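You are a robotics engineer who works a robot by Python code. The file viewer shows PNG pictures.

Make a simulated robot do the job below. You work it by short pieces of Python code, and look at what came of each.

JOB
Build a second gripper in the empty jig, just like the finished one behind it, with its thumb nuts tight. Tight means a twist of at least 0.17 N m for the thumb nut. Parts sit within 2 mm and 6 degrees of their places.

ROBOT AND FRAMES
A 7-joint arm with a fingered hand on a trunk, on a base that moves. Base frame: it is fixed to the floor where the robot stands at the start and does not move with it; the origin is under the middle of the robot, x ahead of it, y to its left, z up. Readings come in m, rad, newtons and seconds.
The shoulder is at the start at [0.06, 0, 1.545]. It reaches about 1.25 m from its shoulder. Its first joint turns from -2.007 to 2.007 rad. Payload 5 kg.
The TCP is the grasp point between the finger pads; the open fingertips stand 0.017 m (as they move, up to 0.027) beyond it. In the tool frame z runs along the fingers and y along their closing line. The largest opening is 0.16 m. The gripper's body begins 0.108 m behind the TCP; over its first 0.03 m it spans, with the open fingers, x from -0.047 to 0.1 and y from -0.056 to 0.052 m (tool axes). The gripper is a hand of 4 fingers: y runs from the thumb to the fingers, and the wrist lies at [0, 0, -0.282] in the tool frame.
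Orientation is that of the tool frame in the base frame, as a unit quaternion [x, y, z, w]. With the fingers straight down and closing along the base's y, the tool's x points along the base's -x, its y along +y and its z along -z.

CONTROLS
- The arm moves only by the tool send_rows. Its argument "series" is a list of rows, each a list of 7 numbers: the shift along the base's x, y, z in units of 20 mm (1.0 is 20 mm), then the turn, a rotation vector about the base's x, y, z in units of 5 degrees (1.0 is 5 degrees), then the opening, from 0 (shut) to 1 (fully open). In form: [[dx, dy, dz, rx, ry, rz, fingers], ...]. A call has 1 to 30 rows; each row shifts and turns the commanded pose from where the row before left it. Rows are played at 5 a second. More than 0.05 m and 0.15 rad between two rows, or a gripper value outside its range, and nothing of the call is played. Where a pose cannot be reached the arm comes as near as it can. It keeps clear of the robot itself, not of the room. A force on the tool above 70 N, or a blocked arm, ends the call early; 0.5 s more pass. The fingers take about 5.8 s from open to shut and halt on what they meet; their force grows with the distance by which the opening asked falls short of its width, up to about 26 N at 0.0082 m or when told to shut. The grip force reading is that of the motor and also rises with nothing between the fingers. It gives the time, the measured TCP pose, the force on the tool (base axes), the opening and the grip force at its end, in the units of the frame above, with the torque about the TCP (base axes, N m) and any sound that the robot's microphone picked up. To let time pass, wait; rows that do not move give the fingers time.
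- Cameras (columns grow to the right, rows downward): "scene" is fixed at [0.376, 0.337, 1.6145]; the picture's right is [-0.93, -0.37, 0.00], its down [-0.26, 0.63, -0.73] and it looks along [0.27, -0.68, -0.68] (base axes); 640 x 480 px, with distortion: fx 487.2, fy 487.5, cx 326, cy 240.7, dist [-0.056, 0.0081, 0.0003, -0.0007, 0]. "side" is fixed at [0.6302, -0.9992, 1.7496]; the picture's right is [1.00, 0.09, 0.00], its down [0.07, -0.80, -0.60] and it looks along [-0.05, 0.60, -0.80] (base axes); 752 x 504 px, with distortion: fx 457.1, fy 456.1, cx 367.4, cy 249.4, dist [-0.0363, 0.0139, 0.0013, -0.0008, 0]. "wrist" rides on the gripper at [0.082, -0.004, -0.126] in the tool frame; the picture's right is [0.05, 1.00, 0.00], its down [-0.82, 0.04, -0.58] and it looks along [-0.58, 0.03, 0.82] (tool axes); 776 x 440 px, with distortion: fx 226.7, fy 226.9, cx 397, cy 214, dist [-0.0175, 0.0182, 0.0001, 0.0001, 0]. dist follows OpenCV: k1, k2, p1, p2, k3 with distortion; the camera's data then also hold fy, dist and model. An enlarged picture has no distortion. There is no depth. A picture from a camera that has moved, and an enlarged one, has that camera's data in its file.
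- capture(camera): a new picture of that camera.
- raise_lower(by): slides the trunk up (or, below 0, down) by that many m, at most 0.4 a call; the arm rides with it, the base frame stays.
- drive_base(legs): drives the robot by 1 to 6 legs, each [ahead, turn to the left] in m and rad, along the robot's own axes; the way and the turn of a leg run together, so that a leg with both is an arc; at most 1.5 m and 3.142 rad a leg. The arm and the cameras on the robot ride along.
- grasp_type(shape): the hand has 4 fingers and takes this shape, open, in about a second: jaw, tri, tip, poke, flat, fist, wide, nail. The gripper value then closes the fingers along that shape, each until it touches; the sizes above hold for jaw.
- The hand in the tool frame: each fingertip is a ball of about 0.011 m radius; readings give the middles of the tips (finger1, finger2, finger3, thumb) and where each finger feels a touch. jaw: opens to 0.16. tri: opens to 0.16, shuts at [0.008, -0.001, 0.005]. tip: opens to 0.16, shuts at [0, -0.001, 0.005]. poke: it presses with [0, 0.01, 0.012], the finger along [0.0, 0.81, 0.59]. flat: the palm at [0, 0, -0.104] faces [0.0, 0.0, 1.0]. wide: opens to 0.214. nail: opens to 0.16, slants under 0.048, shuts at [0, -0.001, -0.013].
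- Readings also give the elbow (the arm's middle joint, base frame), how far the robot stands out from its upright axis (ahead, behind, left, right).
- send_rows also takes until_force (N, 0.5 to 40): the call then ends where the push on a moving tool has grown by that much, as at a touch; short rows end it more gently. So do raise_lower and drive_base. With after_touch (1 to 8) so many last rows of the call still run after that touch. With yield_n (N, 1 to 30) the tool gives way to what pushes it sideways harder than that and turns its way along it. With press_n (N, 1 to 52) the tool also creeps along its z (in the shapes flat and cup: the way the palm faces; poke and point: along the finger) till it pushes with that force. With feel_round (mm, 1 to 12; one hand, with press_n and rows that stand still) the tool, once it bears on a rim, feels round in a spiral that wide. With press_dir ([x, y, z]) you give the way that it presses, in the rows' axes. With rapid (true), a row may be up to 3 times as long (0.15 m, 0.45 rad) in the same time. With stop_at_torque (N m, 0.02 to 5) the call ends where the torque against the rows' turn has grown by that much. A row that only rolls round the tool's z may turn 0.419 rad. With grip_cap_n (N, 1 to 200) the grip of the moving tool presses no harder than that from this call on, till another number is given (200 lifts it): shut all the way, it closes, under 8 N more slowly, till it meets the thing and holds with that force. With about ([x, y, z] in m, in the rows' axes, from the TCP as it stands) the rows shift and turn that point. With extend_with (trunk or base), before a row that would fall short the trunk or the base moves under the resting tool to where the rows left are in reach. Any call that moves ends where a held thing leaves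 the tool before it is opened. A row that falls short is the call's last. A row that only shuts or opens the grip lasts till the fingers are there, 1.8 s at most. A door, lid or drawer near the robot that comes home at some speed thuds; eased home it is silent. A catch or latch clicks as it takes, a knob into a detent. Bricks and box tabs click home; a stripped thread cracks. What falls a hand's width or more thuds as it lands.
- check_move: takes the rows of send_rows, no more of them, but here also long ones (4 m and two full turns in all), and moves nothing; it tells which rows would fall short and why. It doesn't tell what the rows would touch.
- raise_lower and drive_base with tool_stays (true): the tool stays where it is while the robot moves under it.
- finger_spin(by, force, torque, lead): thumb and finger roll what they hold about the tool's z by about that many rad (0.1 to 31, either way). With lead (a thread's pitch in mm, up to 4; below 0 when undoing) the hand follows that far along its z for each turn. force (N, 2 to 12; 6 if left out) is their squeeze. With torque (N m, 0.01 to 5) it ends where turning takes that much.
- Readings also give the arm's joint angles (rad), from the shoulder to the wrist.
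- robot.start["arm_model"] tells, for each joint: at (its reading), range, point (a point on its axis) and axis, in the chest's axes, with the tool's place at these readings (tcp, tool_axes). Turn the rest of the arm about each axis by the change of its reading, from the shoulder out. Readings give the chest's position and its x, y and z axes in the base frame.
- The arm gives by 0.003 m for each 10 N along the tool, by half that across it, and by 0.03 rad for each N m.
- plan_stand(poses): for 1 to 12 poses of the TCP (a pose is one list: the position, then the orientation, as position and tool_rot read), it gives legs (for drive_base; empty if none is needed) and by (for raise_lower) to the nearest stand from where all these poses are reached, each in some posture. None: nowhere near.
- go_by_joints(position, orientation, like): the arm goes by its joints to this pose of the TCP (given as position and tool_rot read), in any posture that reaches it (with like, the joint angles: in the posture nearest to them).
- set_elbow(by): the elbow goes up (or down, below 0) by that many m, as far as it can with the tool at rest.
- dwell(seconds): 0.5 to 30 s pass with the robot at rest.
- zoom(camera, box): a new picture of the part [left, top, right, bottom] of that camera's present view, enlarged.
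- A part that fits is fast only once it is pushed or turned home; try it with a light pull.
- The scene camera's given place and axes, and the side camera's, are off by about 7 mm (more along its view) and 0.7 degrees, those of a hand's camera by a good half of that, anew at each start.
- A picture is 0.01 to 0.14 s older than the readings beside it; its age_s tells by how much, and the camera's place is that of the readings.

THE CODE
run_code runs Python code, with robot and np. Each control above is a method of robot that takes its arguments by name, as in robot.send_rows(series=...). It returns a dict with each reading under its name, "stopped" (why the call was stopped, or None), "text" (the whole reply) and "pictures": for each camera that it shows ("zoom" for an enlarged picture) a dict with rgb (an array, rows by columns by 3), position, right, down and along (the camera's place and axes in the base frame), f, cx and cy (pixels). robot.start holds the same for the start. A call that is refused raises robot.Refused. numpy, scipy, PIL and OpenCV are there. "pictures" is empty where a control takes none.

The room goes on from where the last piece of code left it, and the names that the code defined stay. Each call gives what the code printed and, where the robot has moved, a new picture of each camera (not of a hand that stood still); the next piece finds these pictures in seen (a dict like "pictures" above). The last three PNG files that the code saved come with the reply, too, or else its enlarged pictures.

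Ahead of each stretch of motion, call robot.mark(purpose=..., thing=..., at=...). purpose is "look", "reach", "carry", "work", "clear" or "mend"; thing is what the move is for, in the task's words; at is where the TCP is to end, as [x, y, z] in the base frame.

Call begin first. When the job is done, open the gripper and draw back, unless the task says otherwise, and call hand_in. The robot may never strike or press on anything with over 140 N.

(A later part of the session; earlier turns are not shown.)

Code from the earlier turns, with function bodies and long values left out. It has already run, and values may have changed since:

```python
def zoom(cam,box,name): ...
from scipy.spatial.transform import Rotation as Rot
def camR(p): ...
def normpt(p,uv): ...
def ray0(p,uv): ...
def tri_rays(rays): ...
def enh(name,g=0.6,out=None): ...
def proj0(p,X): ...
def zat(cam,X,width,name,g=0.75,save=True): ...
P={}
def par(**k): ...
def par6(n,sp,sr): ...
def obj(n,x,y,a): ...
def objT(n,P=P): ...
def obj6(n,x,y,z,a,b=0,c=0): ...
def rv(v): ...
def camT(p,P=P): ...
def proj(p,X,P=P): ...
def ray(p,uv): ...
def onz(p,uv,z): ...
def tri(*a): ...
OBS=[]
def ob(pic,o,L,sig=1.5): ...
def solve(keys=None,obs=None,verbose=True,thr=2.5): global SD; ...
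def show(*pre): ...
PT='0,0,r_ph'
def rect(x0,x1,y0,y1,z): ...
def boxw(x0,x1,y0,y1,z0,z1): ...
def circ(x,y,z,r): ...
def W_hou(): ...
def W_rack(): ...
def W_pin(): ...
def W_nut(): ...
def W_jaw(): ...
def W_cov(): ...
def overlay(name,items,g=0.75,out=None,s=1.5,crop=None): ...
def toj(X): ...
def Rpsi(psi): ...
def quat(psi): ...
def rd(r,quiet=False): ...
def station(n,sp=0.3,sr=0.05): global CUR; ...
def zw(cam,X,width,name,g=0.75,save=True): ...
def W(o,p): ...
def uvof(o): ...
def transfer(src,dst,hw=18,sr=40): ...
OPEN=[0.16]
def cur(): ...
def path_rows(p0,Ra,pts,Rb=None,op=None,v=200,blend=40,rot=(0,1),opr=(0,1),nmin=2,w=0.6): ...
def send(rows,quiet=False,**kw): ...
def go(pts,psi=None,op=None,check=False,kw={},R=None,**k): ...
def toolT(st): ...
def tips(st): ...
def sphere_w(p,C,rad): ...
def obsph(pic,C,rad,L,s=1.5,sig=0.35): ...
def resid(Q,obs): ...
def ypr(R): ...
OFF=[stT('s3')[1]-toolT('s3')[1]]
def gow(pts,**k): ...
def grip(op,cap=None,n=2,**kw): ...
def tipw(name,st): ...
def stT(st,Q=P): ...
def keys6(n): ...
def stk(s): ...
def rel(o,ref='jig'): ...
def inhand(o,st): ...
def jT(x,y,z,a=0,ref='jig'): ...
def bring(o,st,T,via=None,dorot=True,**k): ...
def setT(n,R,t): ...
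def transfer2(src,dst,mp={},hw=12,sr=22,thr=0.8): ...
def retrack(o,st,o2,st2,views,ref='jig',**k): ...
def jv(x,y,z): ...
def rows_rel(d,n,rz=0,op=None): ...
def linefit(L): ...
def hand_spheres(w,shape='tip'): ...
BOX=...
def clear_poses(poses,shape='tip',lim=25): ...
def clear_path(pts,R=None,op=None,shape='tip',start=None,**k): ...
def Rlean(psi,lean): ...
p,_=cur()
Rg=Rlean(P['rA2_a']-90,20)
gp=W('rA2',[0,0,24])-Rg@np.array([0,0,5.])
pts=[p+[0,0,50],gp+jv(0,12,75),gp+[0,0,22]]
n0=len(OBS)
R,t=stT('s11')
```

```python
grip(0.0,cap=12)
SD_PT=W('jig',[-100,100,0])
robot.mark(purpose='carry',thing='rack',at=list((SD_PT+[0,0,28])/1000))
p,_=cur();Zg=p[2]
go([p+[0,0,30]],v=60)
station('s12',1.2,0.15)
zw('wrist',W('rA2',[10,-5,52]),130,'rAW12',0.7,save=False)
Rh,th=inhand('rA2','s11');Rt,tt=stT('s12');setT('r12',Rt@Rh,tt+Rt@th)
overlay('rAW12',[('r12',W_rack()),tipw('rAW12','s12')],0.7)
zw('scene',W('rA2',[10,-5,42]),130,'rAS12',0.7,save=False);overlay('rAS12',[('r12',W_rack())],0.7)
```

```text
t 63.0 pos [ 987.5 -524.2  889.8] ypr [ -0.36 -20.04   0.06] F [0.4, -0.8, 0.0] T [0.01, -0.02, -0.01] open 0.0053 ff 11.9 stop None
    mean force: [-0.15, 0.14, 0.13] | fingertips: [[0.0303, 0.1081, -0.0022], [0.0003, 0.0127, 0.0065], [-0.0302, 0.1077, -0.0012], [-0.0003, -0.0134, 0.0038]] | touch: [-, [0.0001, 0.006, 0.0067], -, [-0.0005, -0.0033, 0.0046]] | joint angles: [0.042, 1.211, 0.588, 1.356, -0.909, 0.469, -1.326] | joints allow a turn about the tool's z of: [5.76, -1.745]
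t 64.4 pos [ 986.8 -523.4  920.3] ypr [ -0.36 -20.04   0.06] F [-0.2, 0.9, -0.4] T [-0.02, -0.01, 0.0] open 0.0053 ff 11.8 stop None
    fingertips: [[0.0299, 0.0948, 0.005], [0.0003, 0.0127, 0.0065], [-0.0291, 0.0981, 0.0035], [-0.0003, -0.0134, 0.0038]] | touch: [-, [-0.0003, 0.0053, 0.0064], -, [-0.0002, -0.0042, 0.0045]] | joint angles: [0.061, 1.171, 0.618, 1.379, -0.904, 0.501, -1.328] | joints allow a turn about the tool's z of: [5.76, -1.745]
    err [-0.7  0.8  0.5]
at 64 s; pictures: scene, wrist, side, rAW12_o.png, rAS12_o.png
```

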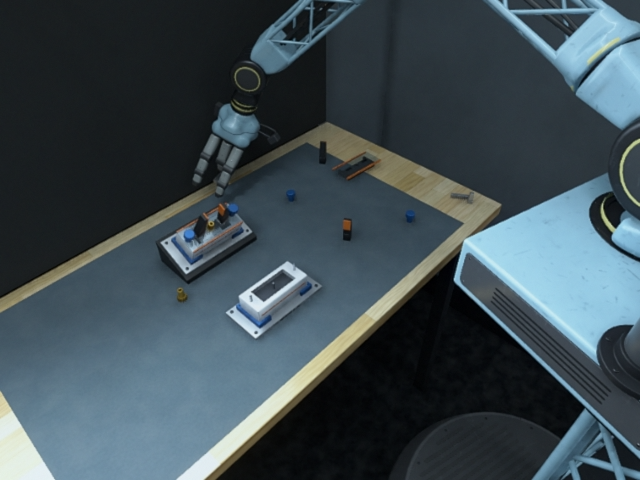

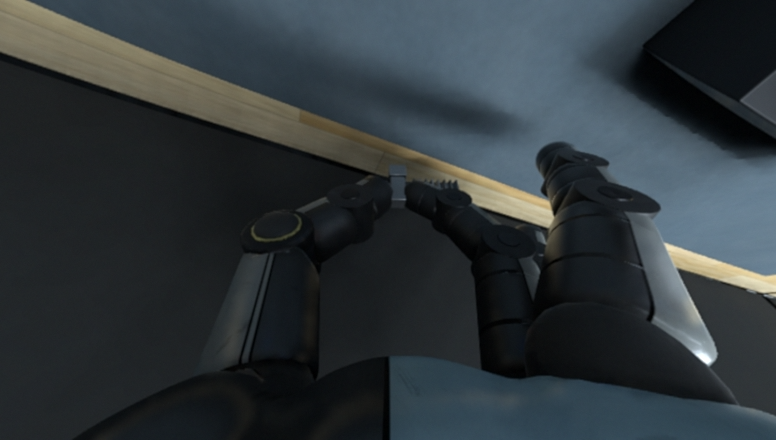

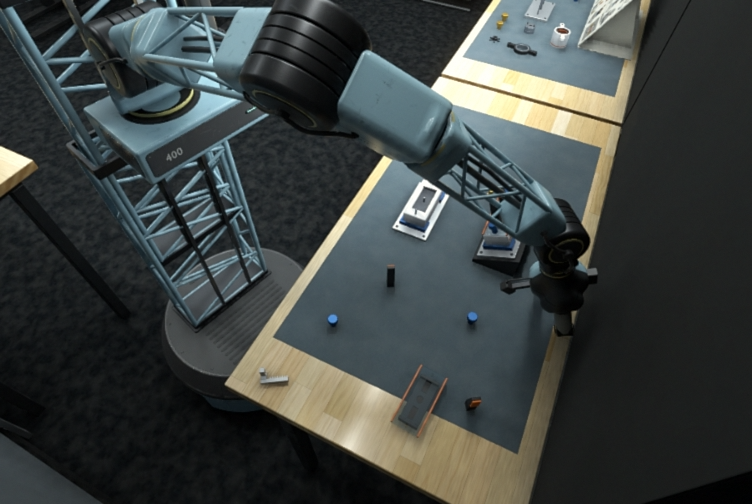

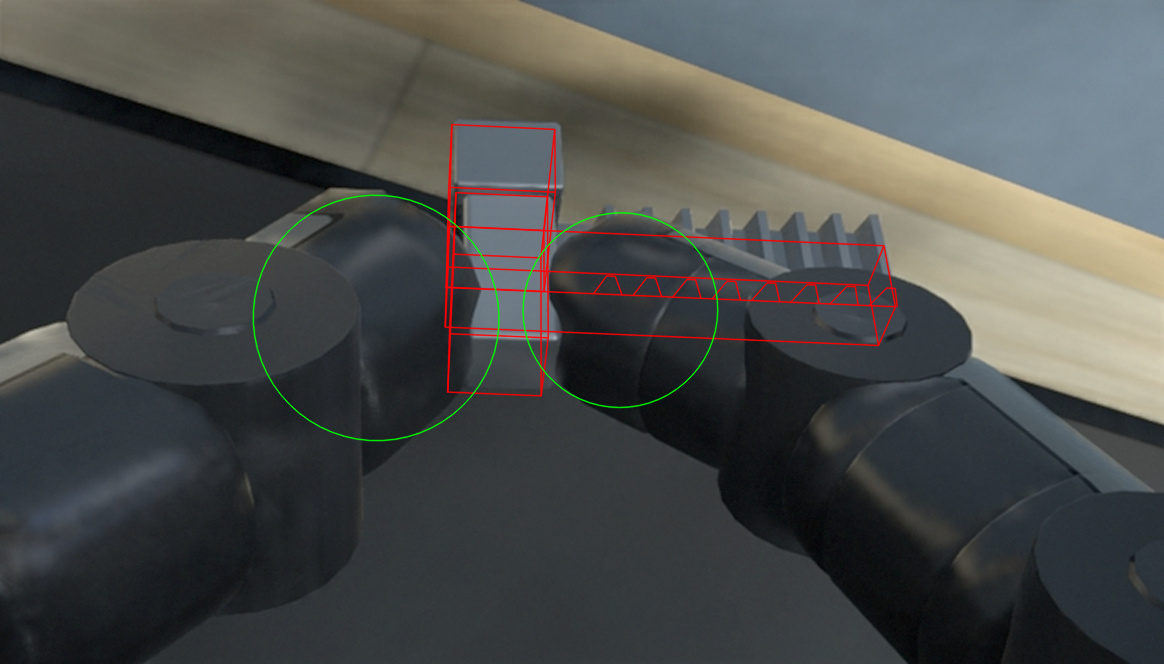

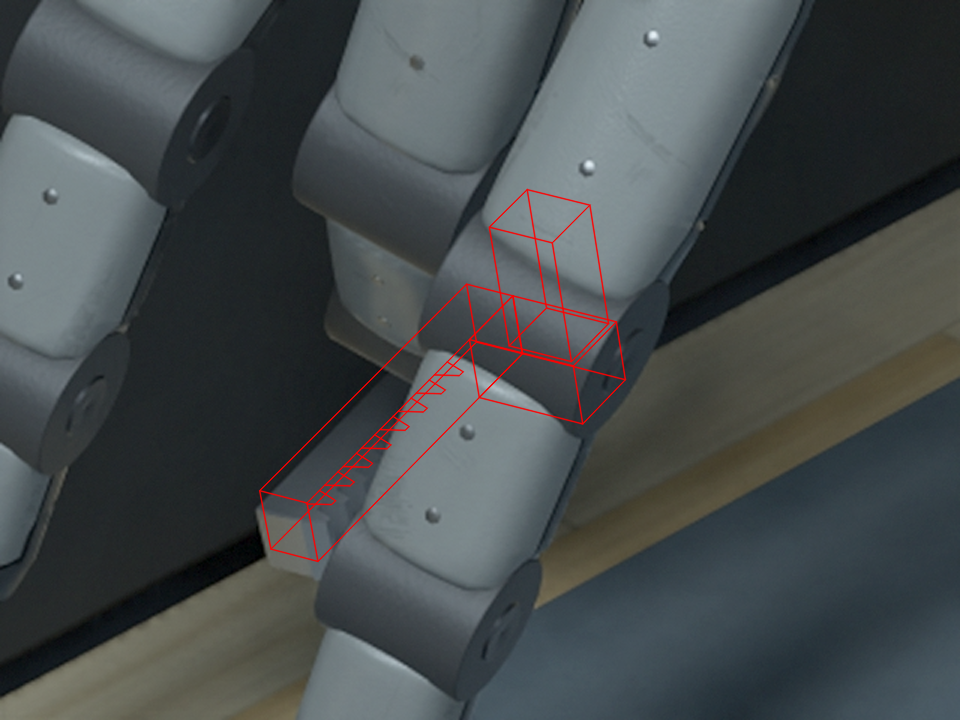

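```python
del BOX['rA']
_hs=hand_spheres
def hand_spheres(w,shape='tip'):
    S=_hs(w,shape)
    if shape!='jaw':
        for x in (30,-30): S+=[(np.array([x,91,6.]),13,'spare'),(np.array([x,108,-2.]),13,'spare'),(np.array([x,90,-20.]),15,'spare'),(np.array([x,80,-55.]),17,'spare')]
    return S
p,_=cur()
Rs=Rlean(P['jig_a']-90,17)@Rot.from_euler('x',-2,degrees=True).as_matrix();print(Rs[:,1])
tg=W('jig',[-110,105,50])
pts=[p+jv(-15,10,75),W('jig',[-220,-170,140]),W('jig',[-115,100,115]),tg]
clear_path(pts,Rs,blend=80)
go(pts,R=Rs,blend=80,v=200)
station('s13',1.2,0.15)
Rt,tt=stT('s13');setT('r13',Rt@Rh,tt+Rt@th)
zw('wrist',W('r13',[10,-5,22]),130,'rAW13',0.7,save=False);overlay('rAW13',[('r13',W_rack())],0.7)
zw('side',W('r13',[10,-5,12]),160,'rAD13',0.7,save=False);overlay('rAD13',[('r13',W_rack())],0.7)
```

```text
[0.3547 0.9344 0.0334]
{'wall': (23.8, 'thumb')}
t 68.3 pos [ 583.3 -290.1  962.5] ypr [-19.3  -17.39   1.33] F [-1.0, -0.7, -0.3] T [0.02, -0.01, 0.01] open 0.0052 ff 11.6 stop None
    fingertips: [[0.0299, 0.0948, 0.005], [0.0003, 0.0141, 0.0066], [-0.0297, 0.0952, 0.0037], [-0.0003, -0.0134, 0.0038]] | touch: [-, [-0.0005, 0.0064, 0.0059], -, [0.0008, -0.0044, 0.0047]] | joint angles: [-0.913, 0.628, -0.312, 2.56, -0.295, -0.33, -0.913] | out of reach, approached as far as the arm can: row 16 (row 16: joint 4 at its end (1 is at the shoulder); short by 0.015 m and 0.0 rad) | joints allow a turn about the tool's z of: [6.109, -3.316]
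    err [ 16.06 -18.36  52.64]
at 68 s; pictures: scene, wrist, side, rAW13_o.png, rAD13_o.png
```

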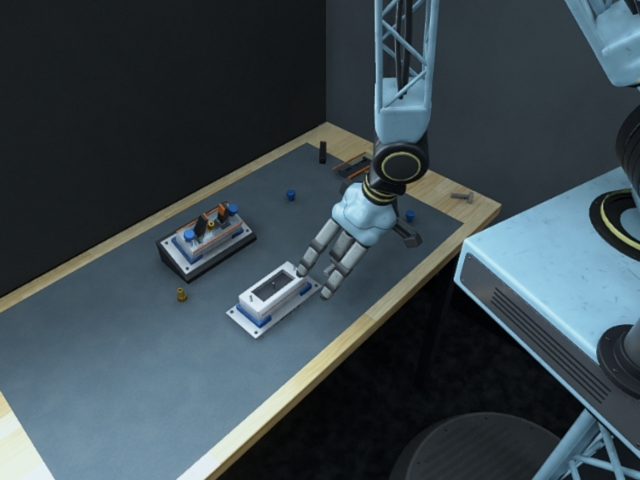

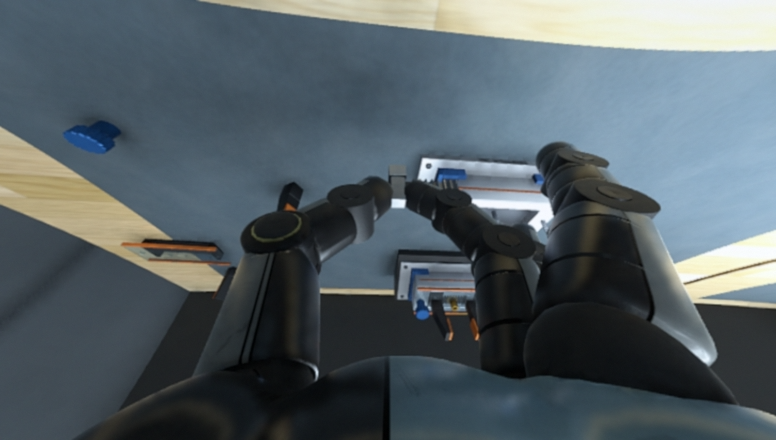

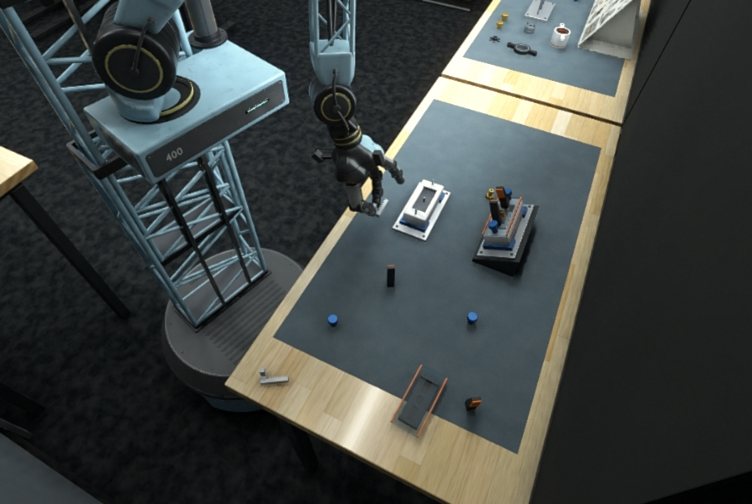

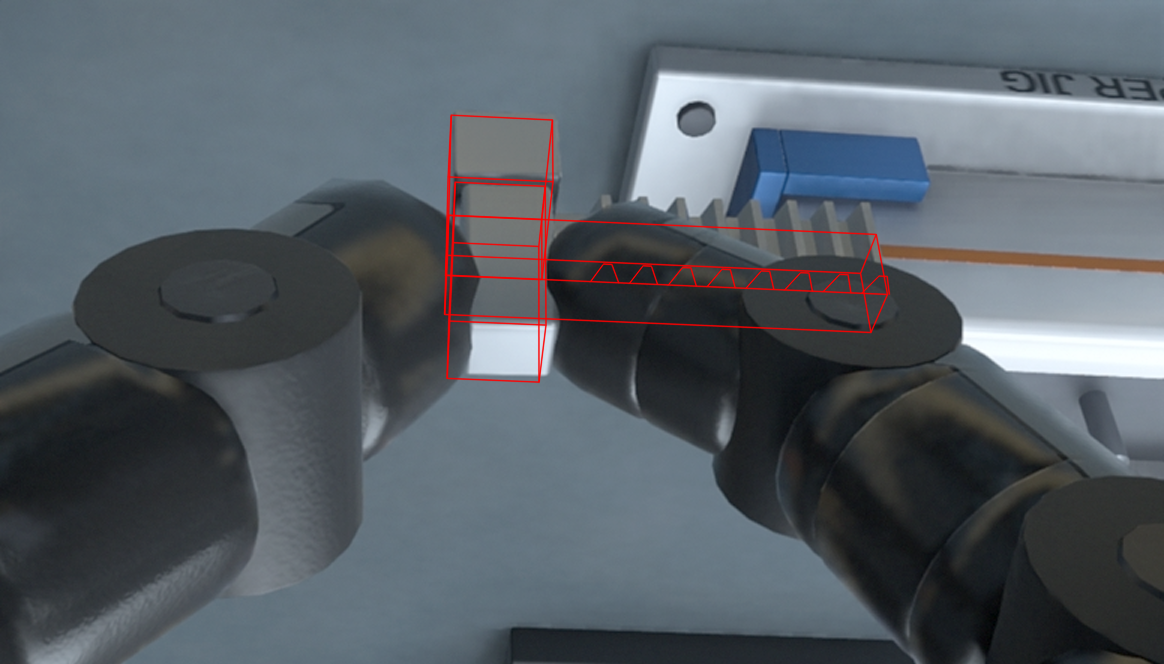

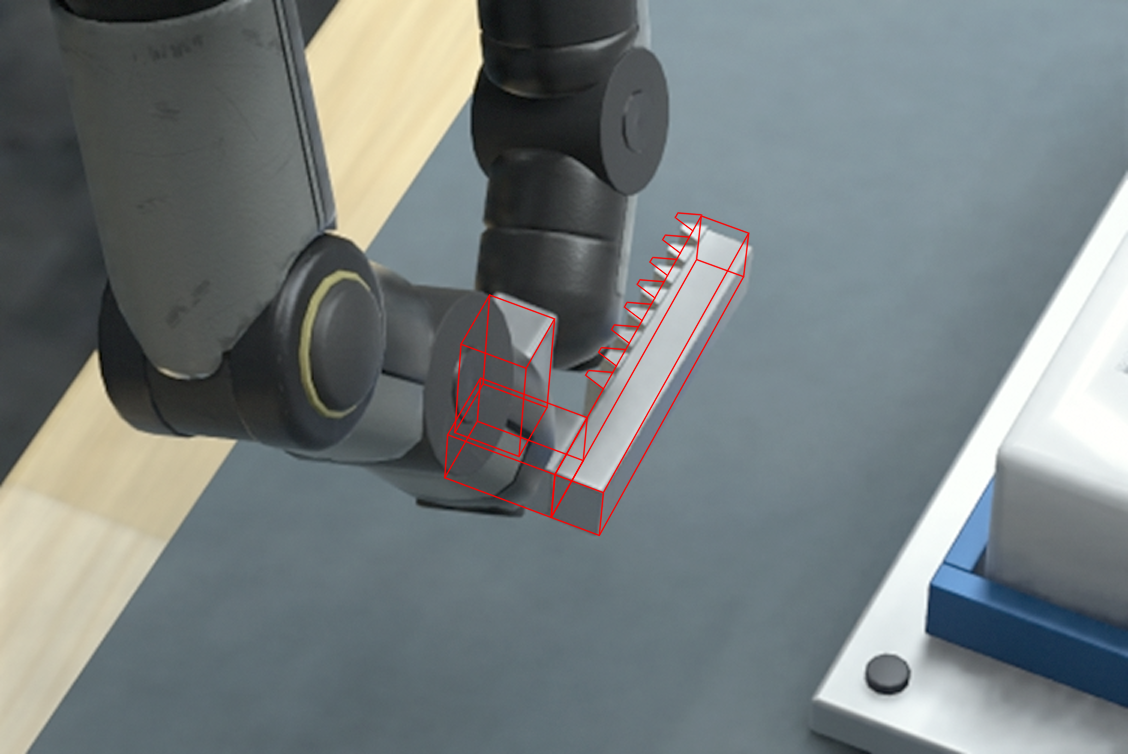

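```python
Rs=Rpsi(-8)@Rot.from_euler('x',-3.3,degrees=True).as_matrix()@Rot.from_euler('y',-19,degrees=True).as_matrix()
tg=W('jig',[-130,68,34])
robot.mark(purpose='carry',thing='rack',at=list((tg-[0,0,6])/1000))
clear_path([tg],Rs)
p0,Ra=cur();rows=path_rows(p0,Ra,[tg-[0,0,8]],Rs);txt=robot.check_move(series=rows)['text'];print(txt)
if txt.startswith('every row'):
    go([tg],R=Rs,v=90)
    send(rows_rel([0,0,-9],6),until_force=2.5)
    station('s14',1.2,0.15)
    Rt,tt=stT('s14');setT('r14',Rt@Rh,tt+Rt@th);print(rel('r14'))
    zw('side',W('r14',[10,-5,12]),160,'rAD14',0.7)
    zw('wrist',W('r14',[30,-5,12]),220,'rAW14',0.7)
```

```text
{'table': (10.8, 'spare'), 'housing': (16.5, 'spare')}
every row is in reach
fingertips at the last pose, as now bent (base frame): [[0.582, -0.206, 0.877], [0.6, -0.29, 0.881], [0.638, -0.215, 0.898], [0.595, -0.318, 0.881]]
t 70.3 pos [ 596.6 -304.1  893. ] ypr [ -9.39 -19.21   3.92] F [-0.2, 0.5, -0.4] T [-0.03, 0.0, 0.0] open 0.0052 ff 11.9 stop None
    fingertips: [[0.0299, 0.0948, 0.005], [0.0003, 0.0141, 0.0066], [-0.0297, 0.0952, 0.0037], [-0.0003, -0.0134, 0.0038]] | touch: [-, [0.0, 0.0059, 0.0056], -, [0.0004, -0.004, 0.0037]] | joint angles: [-0.791, 0.831, -0.29, 2.506, -0.447, -0.569, -1.016] | joints allow a turn about the tool's z of: [6.283, -3.142]
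    err [ 2.2  -0.25 -0.86]
t 72.1 pos [ 595.3 -304.4  888.5] ypr [ -9.38 -19.09   3.91] F [0.9, 1.0, -0.7] T [-0.04, -0.04, 0.02] open 0.0053 ff 11.9 stop stopped in row 6: the force on the tool changed by as much as was asked; the commanded pose now lies on the row's line, as far along as the tool got
    fingertips: [[0.0299, 0.0948, 0.005], [0.0003, 0.0141, 0.0066], [-0.0297, 0.0952, 0.0037], [-0.0003, -0.0134, 0.0038]] | touch: [-, [0.0005, 0.006, 0.0059], -, [-0.0002, -0.0038, 0.0046]] | joint angles: [-0.794, 0.848, -0.29, 2.501, -0.438, -0.581, -1.018] | joints allow a turn about the tool's z of: [6.283, -3.142] | stopped in row 6: the force on the tool changed by as much as was asked; the commanded pose now lies on the row's line, as far along as the tool got
(array([-128.67,   67.02,    1.02]), array([12.91, -3.77,  0.94]))
at 72 s; pictures: scene, wrist, side, rAD14.png, rAW14.png
```

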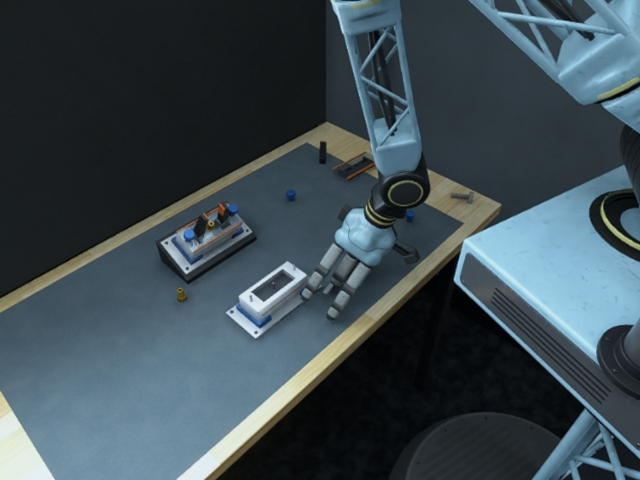

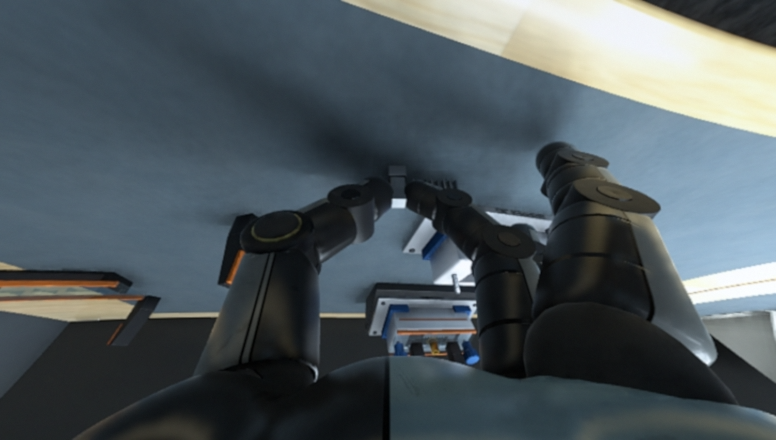

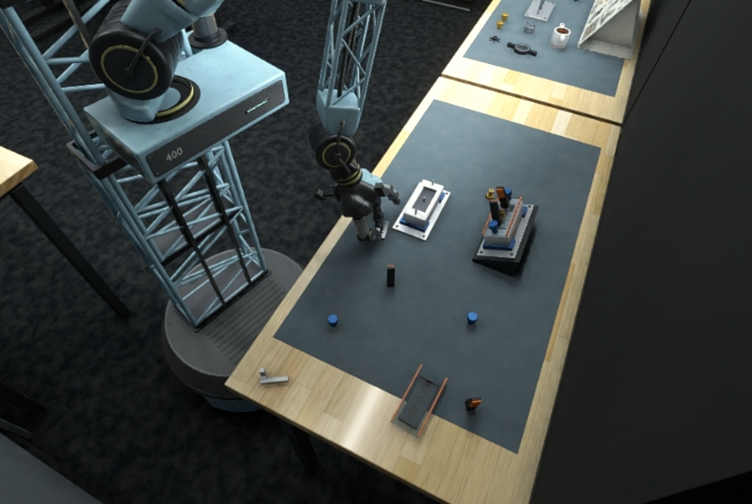

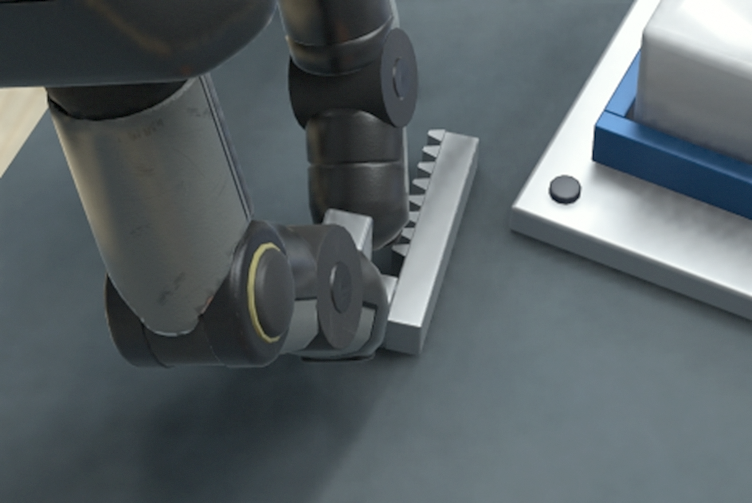

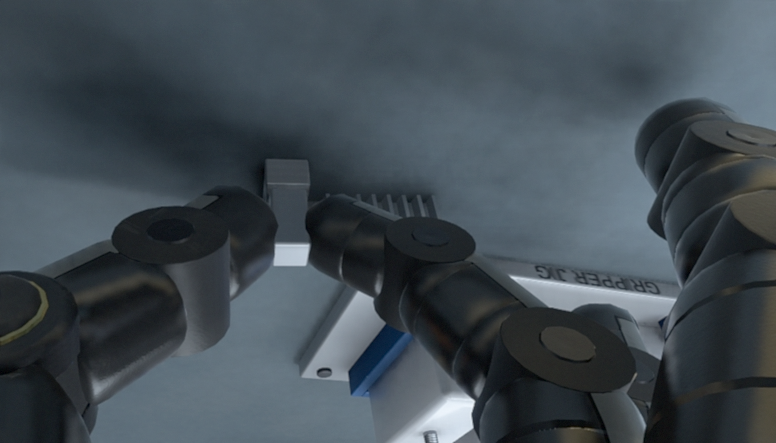

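```python
def Rroll(psi,roll=3): return Rpsi(psi)@Rot.from_euler('x',-roll,degrees=True).as_matrix()
a=W('r14',[0,0,22]);a[2]=P['z0']
robot.mark(purpose='reach',thing='rack',at=list((a+[0,0,29])/1000))
Rg=Rroll(P['r14_a'])
p,_=cur();pts=[p+[0,0,14],a+[0,0,48]]
clear_path(pts,Rg,0.026,rot=(0.2,1))
grip(0.026,n=1)
go(pts,R=Rg,rot=(0.2,1),check=True,w=0.7)
go(pts,R=Rg,rot=(0.2,1),w=0.7)
station('s15',1.2,0.15)
obj('rA3',a[0],a[1],P['r14_a'])
zw('wrist',W('rA3',[12,-5,18]),130,'rAW15',0.7)
zw('side',W('rA3',[18,-5,12]),130,'rAD15',0.7)
zw('scene',W('rA3',[18,-5,12]),110,'rAS15',0.7);
```

```text
{'table': (6.0, 'spare'), 'housing': (15.2, 'spare')}
t 73.9 pos [ 595.4 -304.4  888.7] ypr [ -9.5  -19.09   3.93] F [0.7, 0.3, -0.4] T [-0.01, 0.0, 0.0] open 0.0271 ff 0.0 stop None
    mean force: [-0.15, 0.14, 0.14] | fingertips: [[0.0306, 0.1213, -0.0124], [-0.0001, 0.0237, 0.0058], [-0.0297, 0.122, -0.0131], [0.0004, -0.0257, 0.0045]] | joint angles: [-0.792, 0.848, -0.29, 2.501, -0.438, -0.581, -1.018] | joints allow a turn about the tool's z of: [6.283, -3.142]
18 every row is in reach
fingertips at the last pose, as now bent (base frame): [[0.473, -0.317, 0.925], [0.572, -0.301, 0.902], [0.48, -0.257, 0.926], [0.621, -0.308, 0.901]]
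t 77.9 pos [ 595.6 -304.7  906.5] ypr [81.88 -0.2   2.86] F [-1.5, 0.4, -0.3] T [-0.06, -0.01, 0.0] open 0.0271 ff 0.0 stop None
    fingertips: [[0.0302, 0.1254, -0.0146], [-0.0001, 0.0237, 0.0058], [-0.0299, 0.1236, -0.015], [0.0004, -0.0257, 0.0045]] | joint angles: [-0.859, 0.785, -0.347, 2.288, -2.103, -0.288, -0.934] | joints allow a turn about the tool's z of: [4.189, -2.793]
    err [-0.34 -0.25 -1.36]
at 78 s; pictures: scene, wrist, side, rAW15.png, rAD15.png, rAS15.png
```

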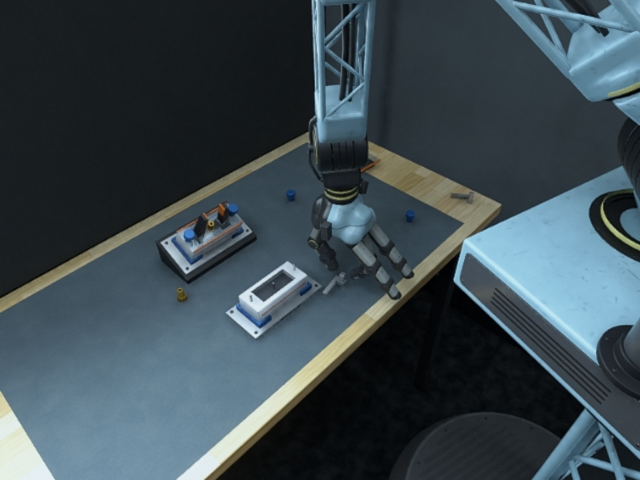

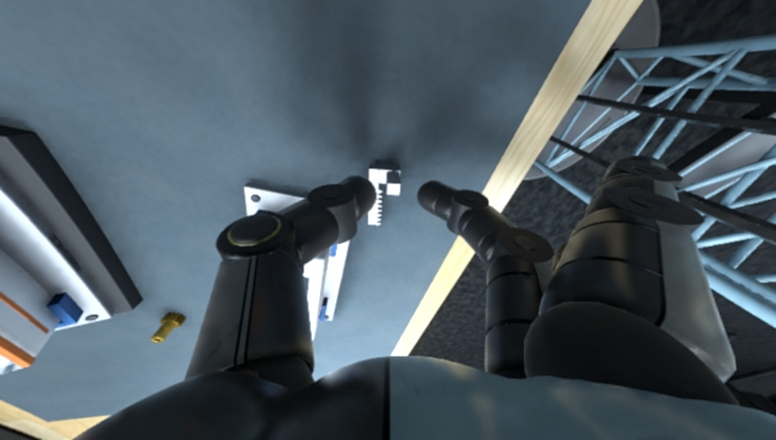

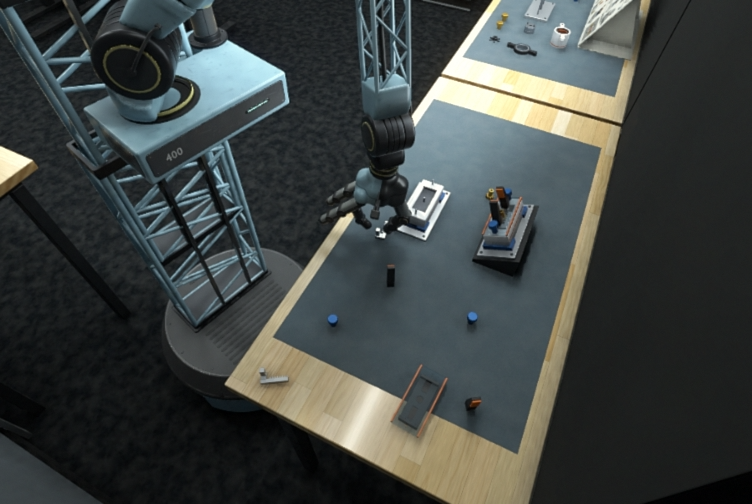

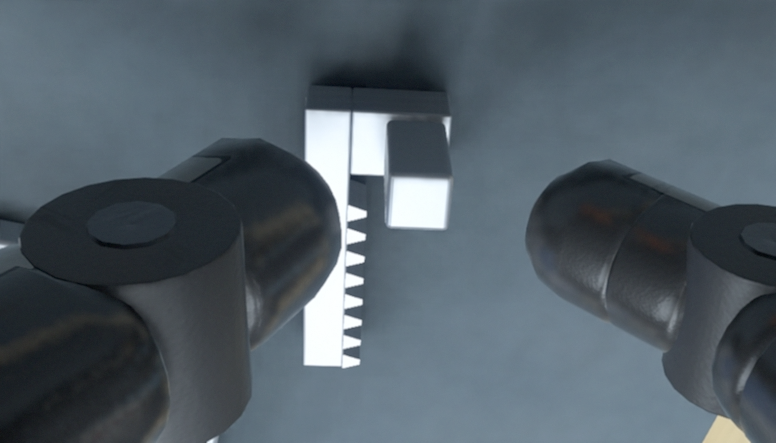

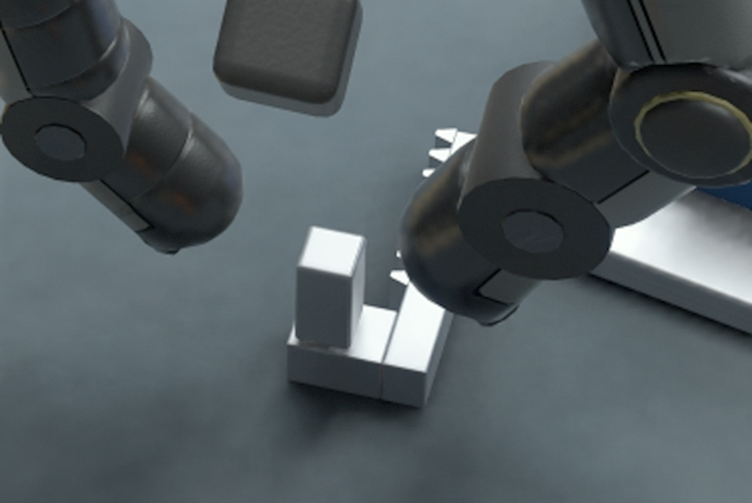

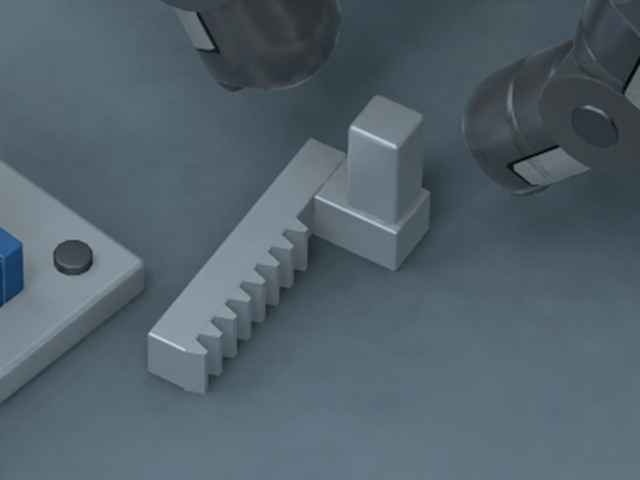

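```python
n0=len(OBS)
ob('rAW15','rA3',[(PT,(418,203)),('-r_bx,-r_yo,r_h',(306,109)),('-r_bx,-r_yi,r_h',(351.5,111)),('r_L,-r_yo,r_h',(304,365)),('r_L,-r_yi,r_h',(341.5,366.5)),('-r_bx,-r_yo,0',(309.5,85)),('-r_bx,r_by,0',(447,92)),('r_t0,-r_yt,r_h',(367.5,214)),('r_t0+7*r_p,-r_yt,r_h',(359,361.5))],1.0)
ob('rAD15','rA3',[(PT,(331,251)),('-r_bx,-r_yo,r_h',(427,372)),('-r_bx,-r_yi,r_h',(384,363)),('-r_bx,r_by,r_h',(287,343)),('-r_bx,-r_yo,0',(423,406)),('-r_bx,r_by,0',(288,379)),('r_t0+7*r_p,-r_yt,r_h',(436,132))],1.2)
ob('rAS15','rA3',[(PT,(385.5,121)),('r_L,-r_yo,r_h',(148,333)),('r_L,-r_yi,r_h',(185,349)),('-r_bx,-r_yo,r_h',(310,138)),('r_bx,r_by,r_h',(397,231)),('-r_bx,r_by,r_h',(430,192)),('r_bx,r_by,0',(395,271)),('r_L,-r_yo,0',(149,372))],1.2)
solve(['rA3_x','rA3_y','rA3_a']+stk('s15'),OBS[n0:]);show('rA3');OFF[0]=stT('s15')[1]-cur()[0];print(OFF[0],ypr(stT('s15')[0]))
def tool_to(st,Rg,tg,via=(),**k):
    Rt,tt=stT(st);p,Rc=cur();d=tg-tt
    return go([p+d+np.array(v,float) for v in via]+[p+d],R=Rg@Rt.T@Rc,**k)
Rg=Rroll(P['rA3_a'])
gp=W('rA3',[0,0,24.3])-Rg@np.array([0,0.5,5.])
tool_to('s15',Rg,gp,via=[(0,0,7)],op=0.02,v=40)
station('s16',1.2,0.15);n0=len(OBS)
zw('wrist',W('rA3',[12,-5,18]),130,'rAW16',0.7,save=False);transfer2('rAW15','rAW16')
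solve(stk('s16'),OBS[n0:]);R,t=stT('s16');print(rel((R,t+R@[0,0.5,5]),'rA3'))
overlay('rAW16',[('rA3',W_rack()),tipw('rAW16','s16')],0.7)
zw('side',W('rA3',[5,-2,15]),130,'rAD16',save=False);overlay('rAD16',[('rA3',W_rack()),tipw('rAD16','s16')],0.6)
zw('scene',W('rA3',[5,-2,15]),110,'rAS16',save=False);overlay('rAS16',[('rA3',W_rack()),tipw('rAS16','s16')],0.6)
```

```text
rms 0.6943513323451731
rA3_x=596.80(0.06)  rA3_y=-301.66(0.07)  rA3_a=80.04(0.12)
[-0.1846  1.9315 -0.6375] [81.8776  0.0775  2.8415]
t 79.2 pos [ 596.5 -302.7  890.1] ypr [80.1   0.1   3.08] F [-0.3, 0.0, 0.1] T [-0.03, -0.02, -0.04] open 0.0194 ff 0.0 stop None
    fingertips: [[0.0302, 0.1254, -0.0146], [-0.0003, 0.0196, 0.0061], [-0.0306, 0.1241, -0.0155], [-0.0008, -0.0235, 0.0037]] | joint angles: [-0.831, 0.817, -0.312, 2.276, -2.063, -0.264, -0.944] | joints allow a turn about the tool's z of: [4.189, -2.793]
    err [-1.24  1.03  0.33]
  rAW16 7 [-3.1558 -9.2747]
rms 7.843618361703531
  out rAW16 rA3 -r_bx,-r_yi,r_h [-17.3129  -0.3202]
  out rAW16 rA3 -r_bx,-r_yo,0 [2.9329 0.8033]
  out rAW16 rA3 r_t0,-r_yt,r_h [ -0.5751 -23.4322]
(array([-0.01,  0.76, 24.7 ]), array([-179.83,   -0.09,  176.92]))
at 79 s; pictures: scene, wrist, side, rAW16_o.png, rAD16_o.png, rAS16_o.png
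```

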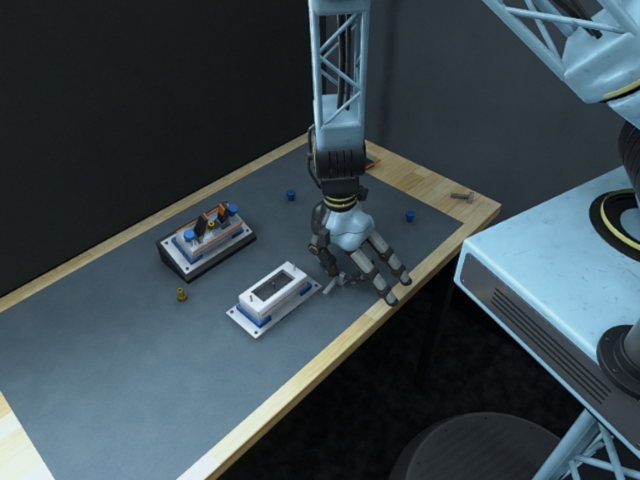

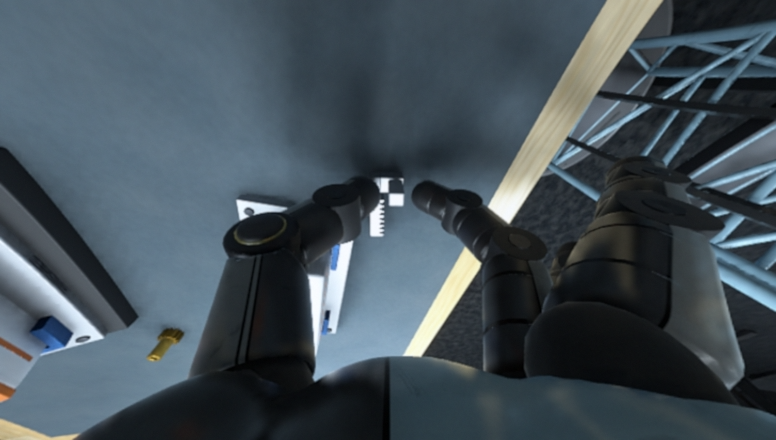

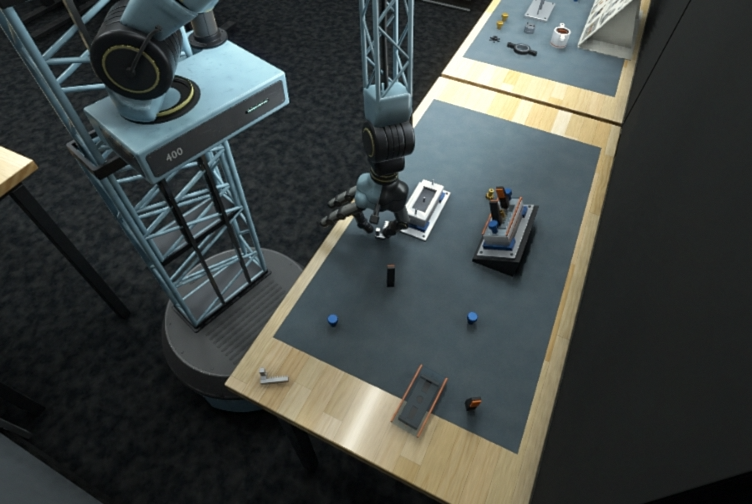

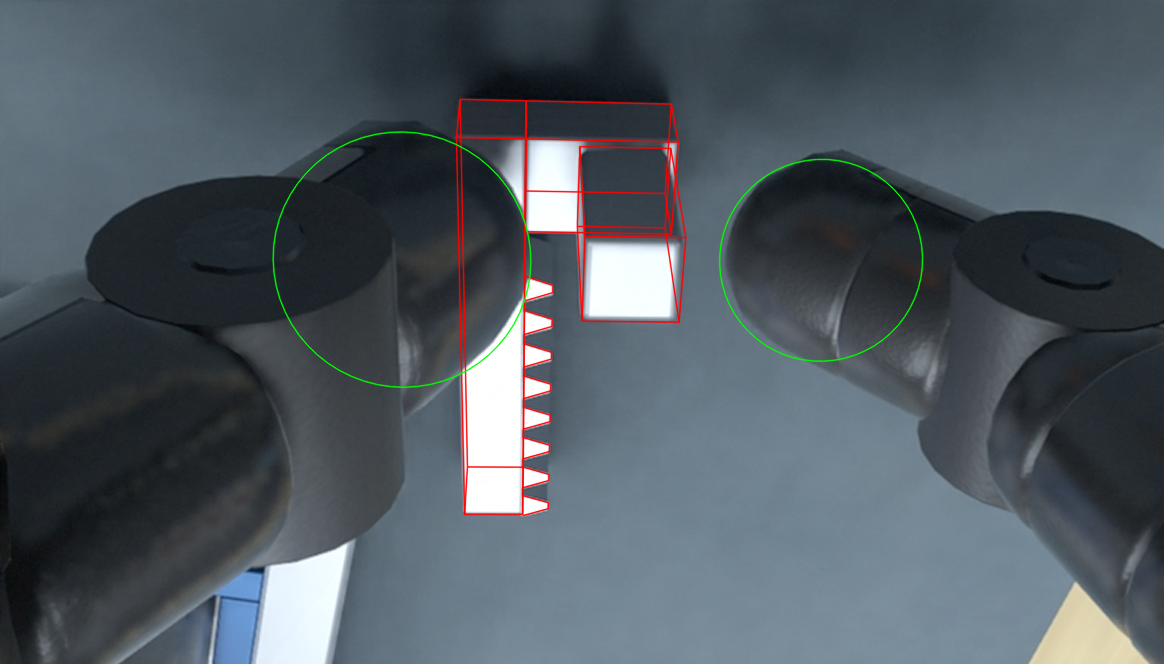

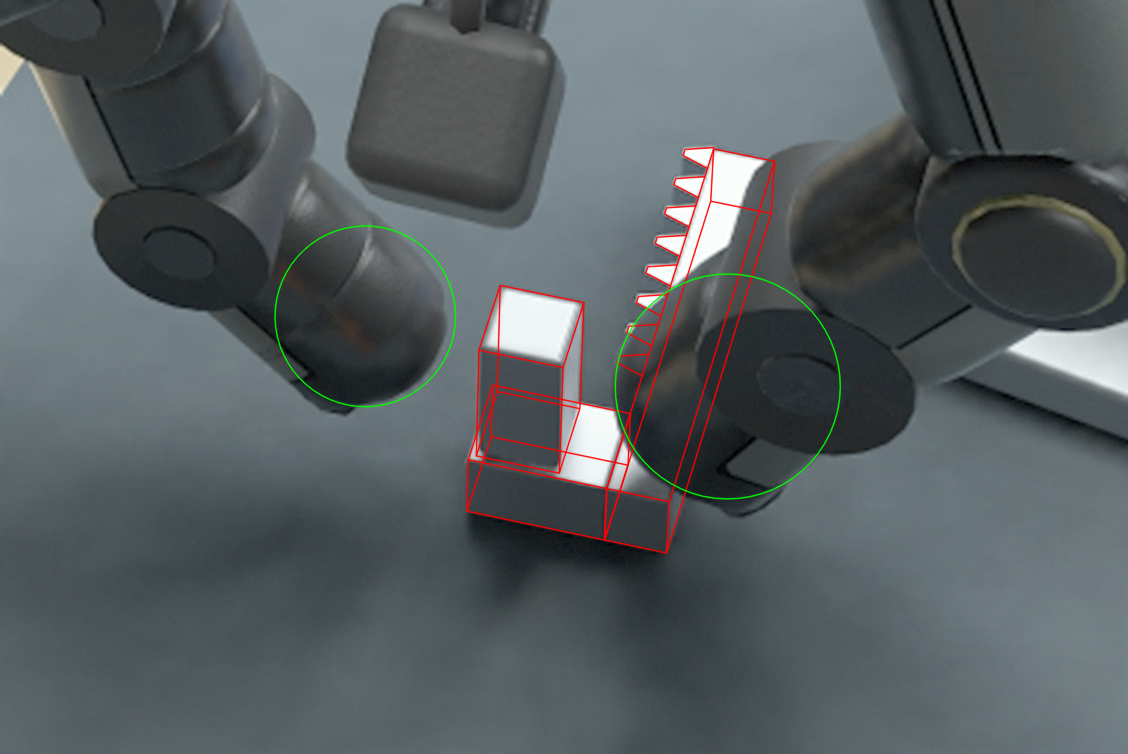

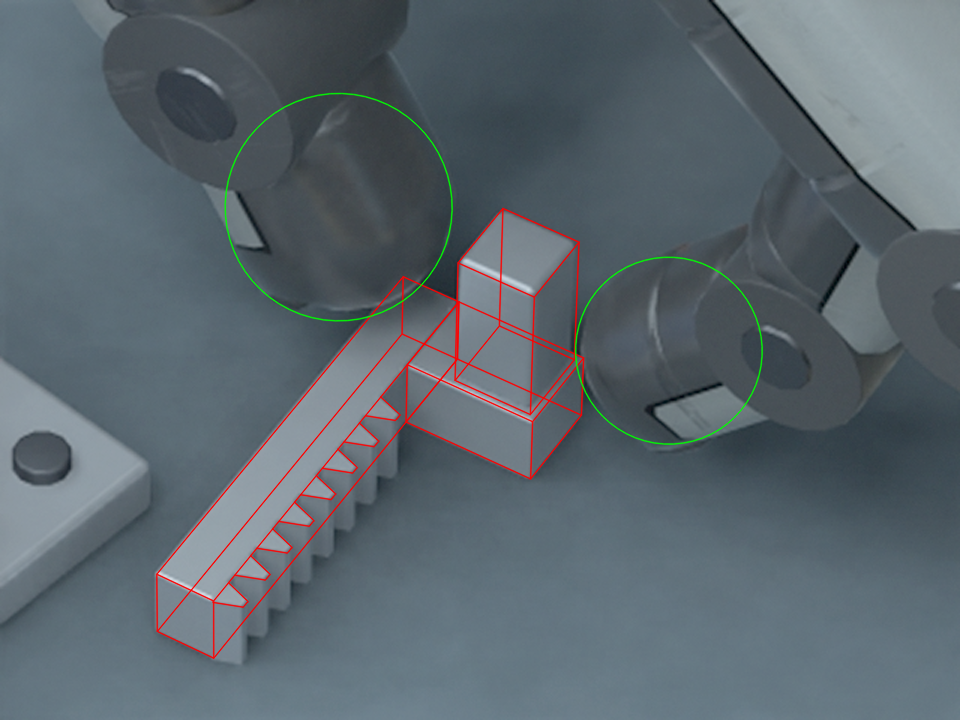

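```python
def prune(n0,thr=4):
    r=resid(P,OBS[n0:]).reshape(-1,2);OBS[n0:]=[o for o,e in zip(OBS[n0:],r) if np.linalg.norm(e)<thr]
prune(n0)
n0=len(OBS)
setT('H',*jT(-0.5,-0.5,8))
zw('scene',W('jig',[0,0,45]),170,'HS',1.2);zw('side',W('jig',[0,0,45]),220,'HD',1.4)
grip(0.0,cap=12)
tg=W('H',[-30,2,30+29.5+17])
robot.mark(purpose='carry',thing='rack',at=list(W('H',[-30,0,59.5])/1000))
p,_=cur();pts=[p+[0,0,80],tg+[0,0,25],tg]
Rg=Rroll(P['H_a'])
clear_path(pts,Rg,blend=25)
gow(pts,R=Rg,blend=25,v=130)
station('s17',1.2,0.15)
Rh,th=inhand('rA3','s16');Rt,tt=stT('s17');setT('r17',Rt@Rh,tt+Rt@th);print(rel('r17','H'))
```

```text
t 81.0 pos [ 596.6 -302.5  889.8] ypr [80.18  0.    2.85] F [-0.2, 0.2, 0.6] T [0.03, 0.0, -0.01] open 0.0067 ff 12.5 stop None
    mean force: [0.08, 0.16, 0.18] | fingertips: [[0.0297, 0.1067, -0.0011], [0.0, 0.0118, 0.0057], [-0.0306, 0.1061, -0.0012], [-0.0002, -0.015, 0.004]] | touch: [-, [0.0004, 0.0054, 0.0049], -, [-0.0008, -0.0057, 0.0034]] | joint angles: [-0.831, 0.817, -0.312, 2.276, -2.061, -0.262, -0.944] | joints allow a turn about the tool's z of: [4.189, -2.793]
{'table': (12.3, 'thumb'), 'housing': (18.8, 'thumb'), 'stud1': (15.2, 'thumb')}
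t 83.8 pos [ 694.8 -238.9  945.9] ypr [68.4  -0.06  3.15] F [0.0, 0.2, -0.4] T [-0.01, 0.04, -0.05] open 0.0066 ff 11.9 stop None
    fingertips: [[0.0297, 0.1005, 0.0036], [0.0, 0.0118, 0.0057], [-0.0297, 0.0948, 0.0034], [-0.0002, -0.015, 0.004]] | touch: [-, [0.0001, 0.0041, 0.0052], -, [0.0001, -0.0065, 0.0038]] | joint angles: [-1.161, 0.841, -0.593, 2.072, -2.218, -0.581, -0.396] | joints allow a turn about the tool's z of: [3.665, -3.142]
    err [ 2.03 -1.54  0.9 ]
(array([-33.61,  -1.69,  46.93]), array([-0.42,  0.02, -0.01]))
at 84 s; pictures: scene, wrist, side, HS.png, HD.png
```

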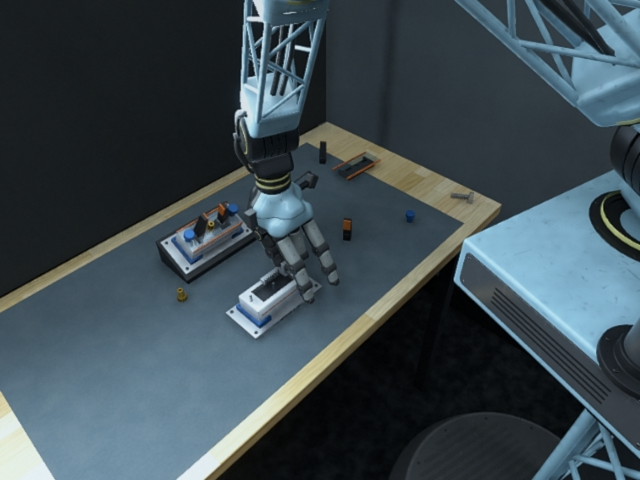

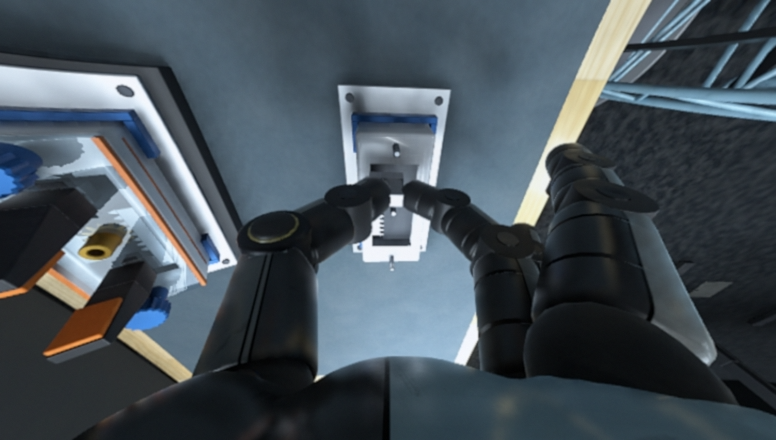

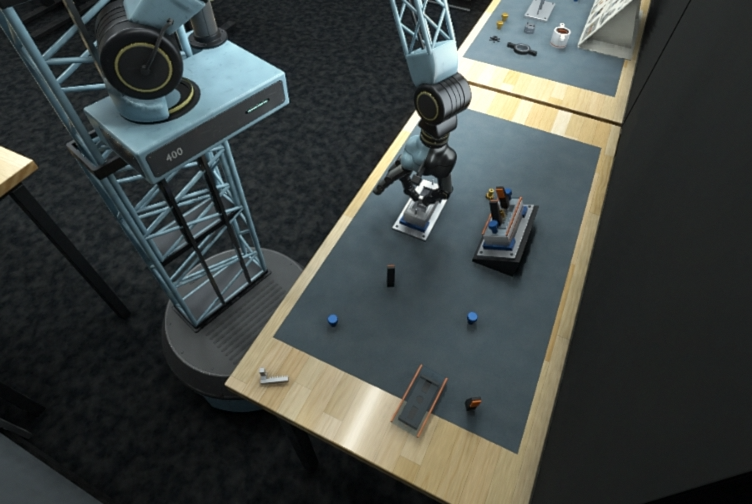

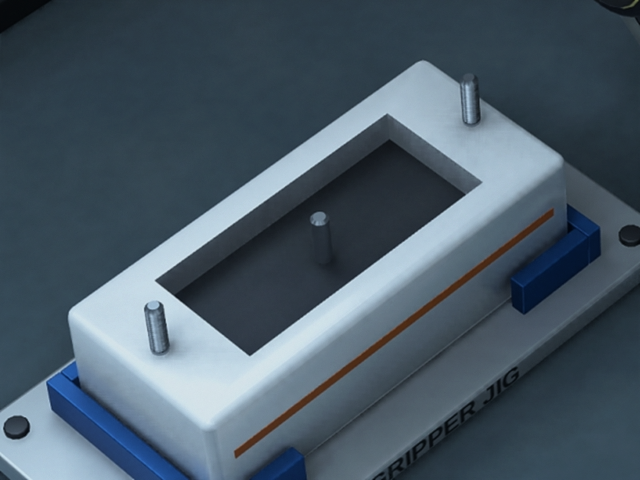

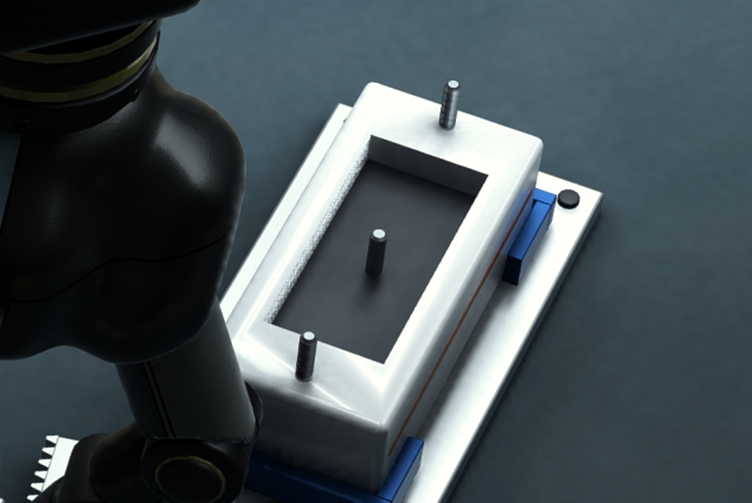

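```python
zw('wrist',W('H',[-17,0,48]),200,'W17',0.9)
zw('side',W('H',[-10,0,48]),170,'D17',0.9)
zw('scene',W('H',[-5,0,48]),140,'S17',0.9);
```

```text
at 84 s; pictures: W17.png, D17.png, S17.png
```

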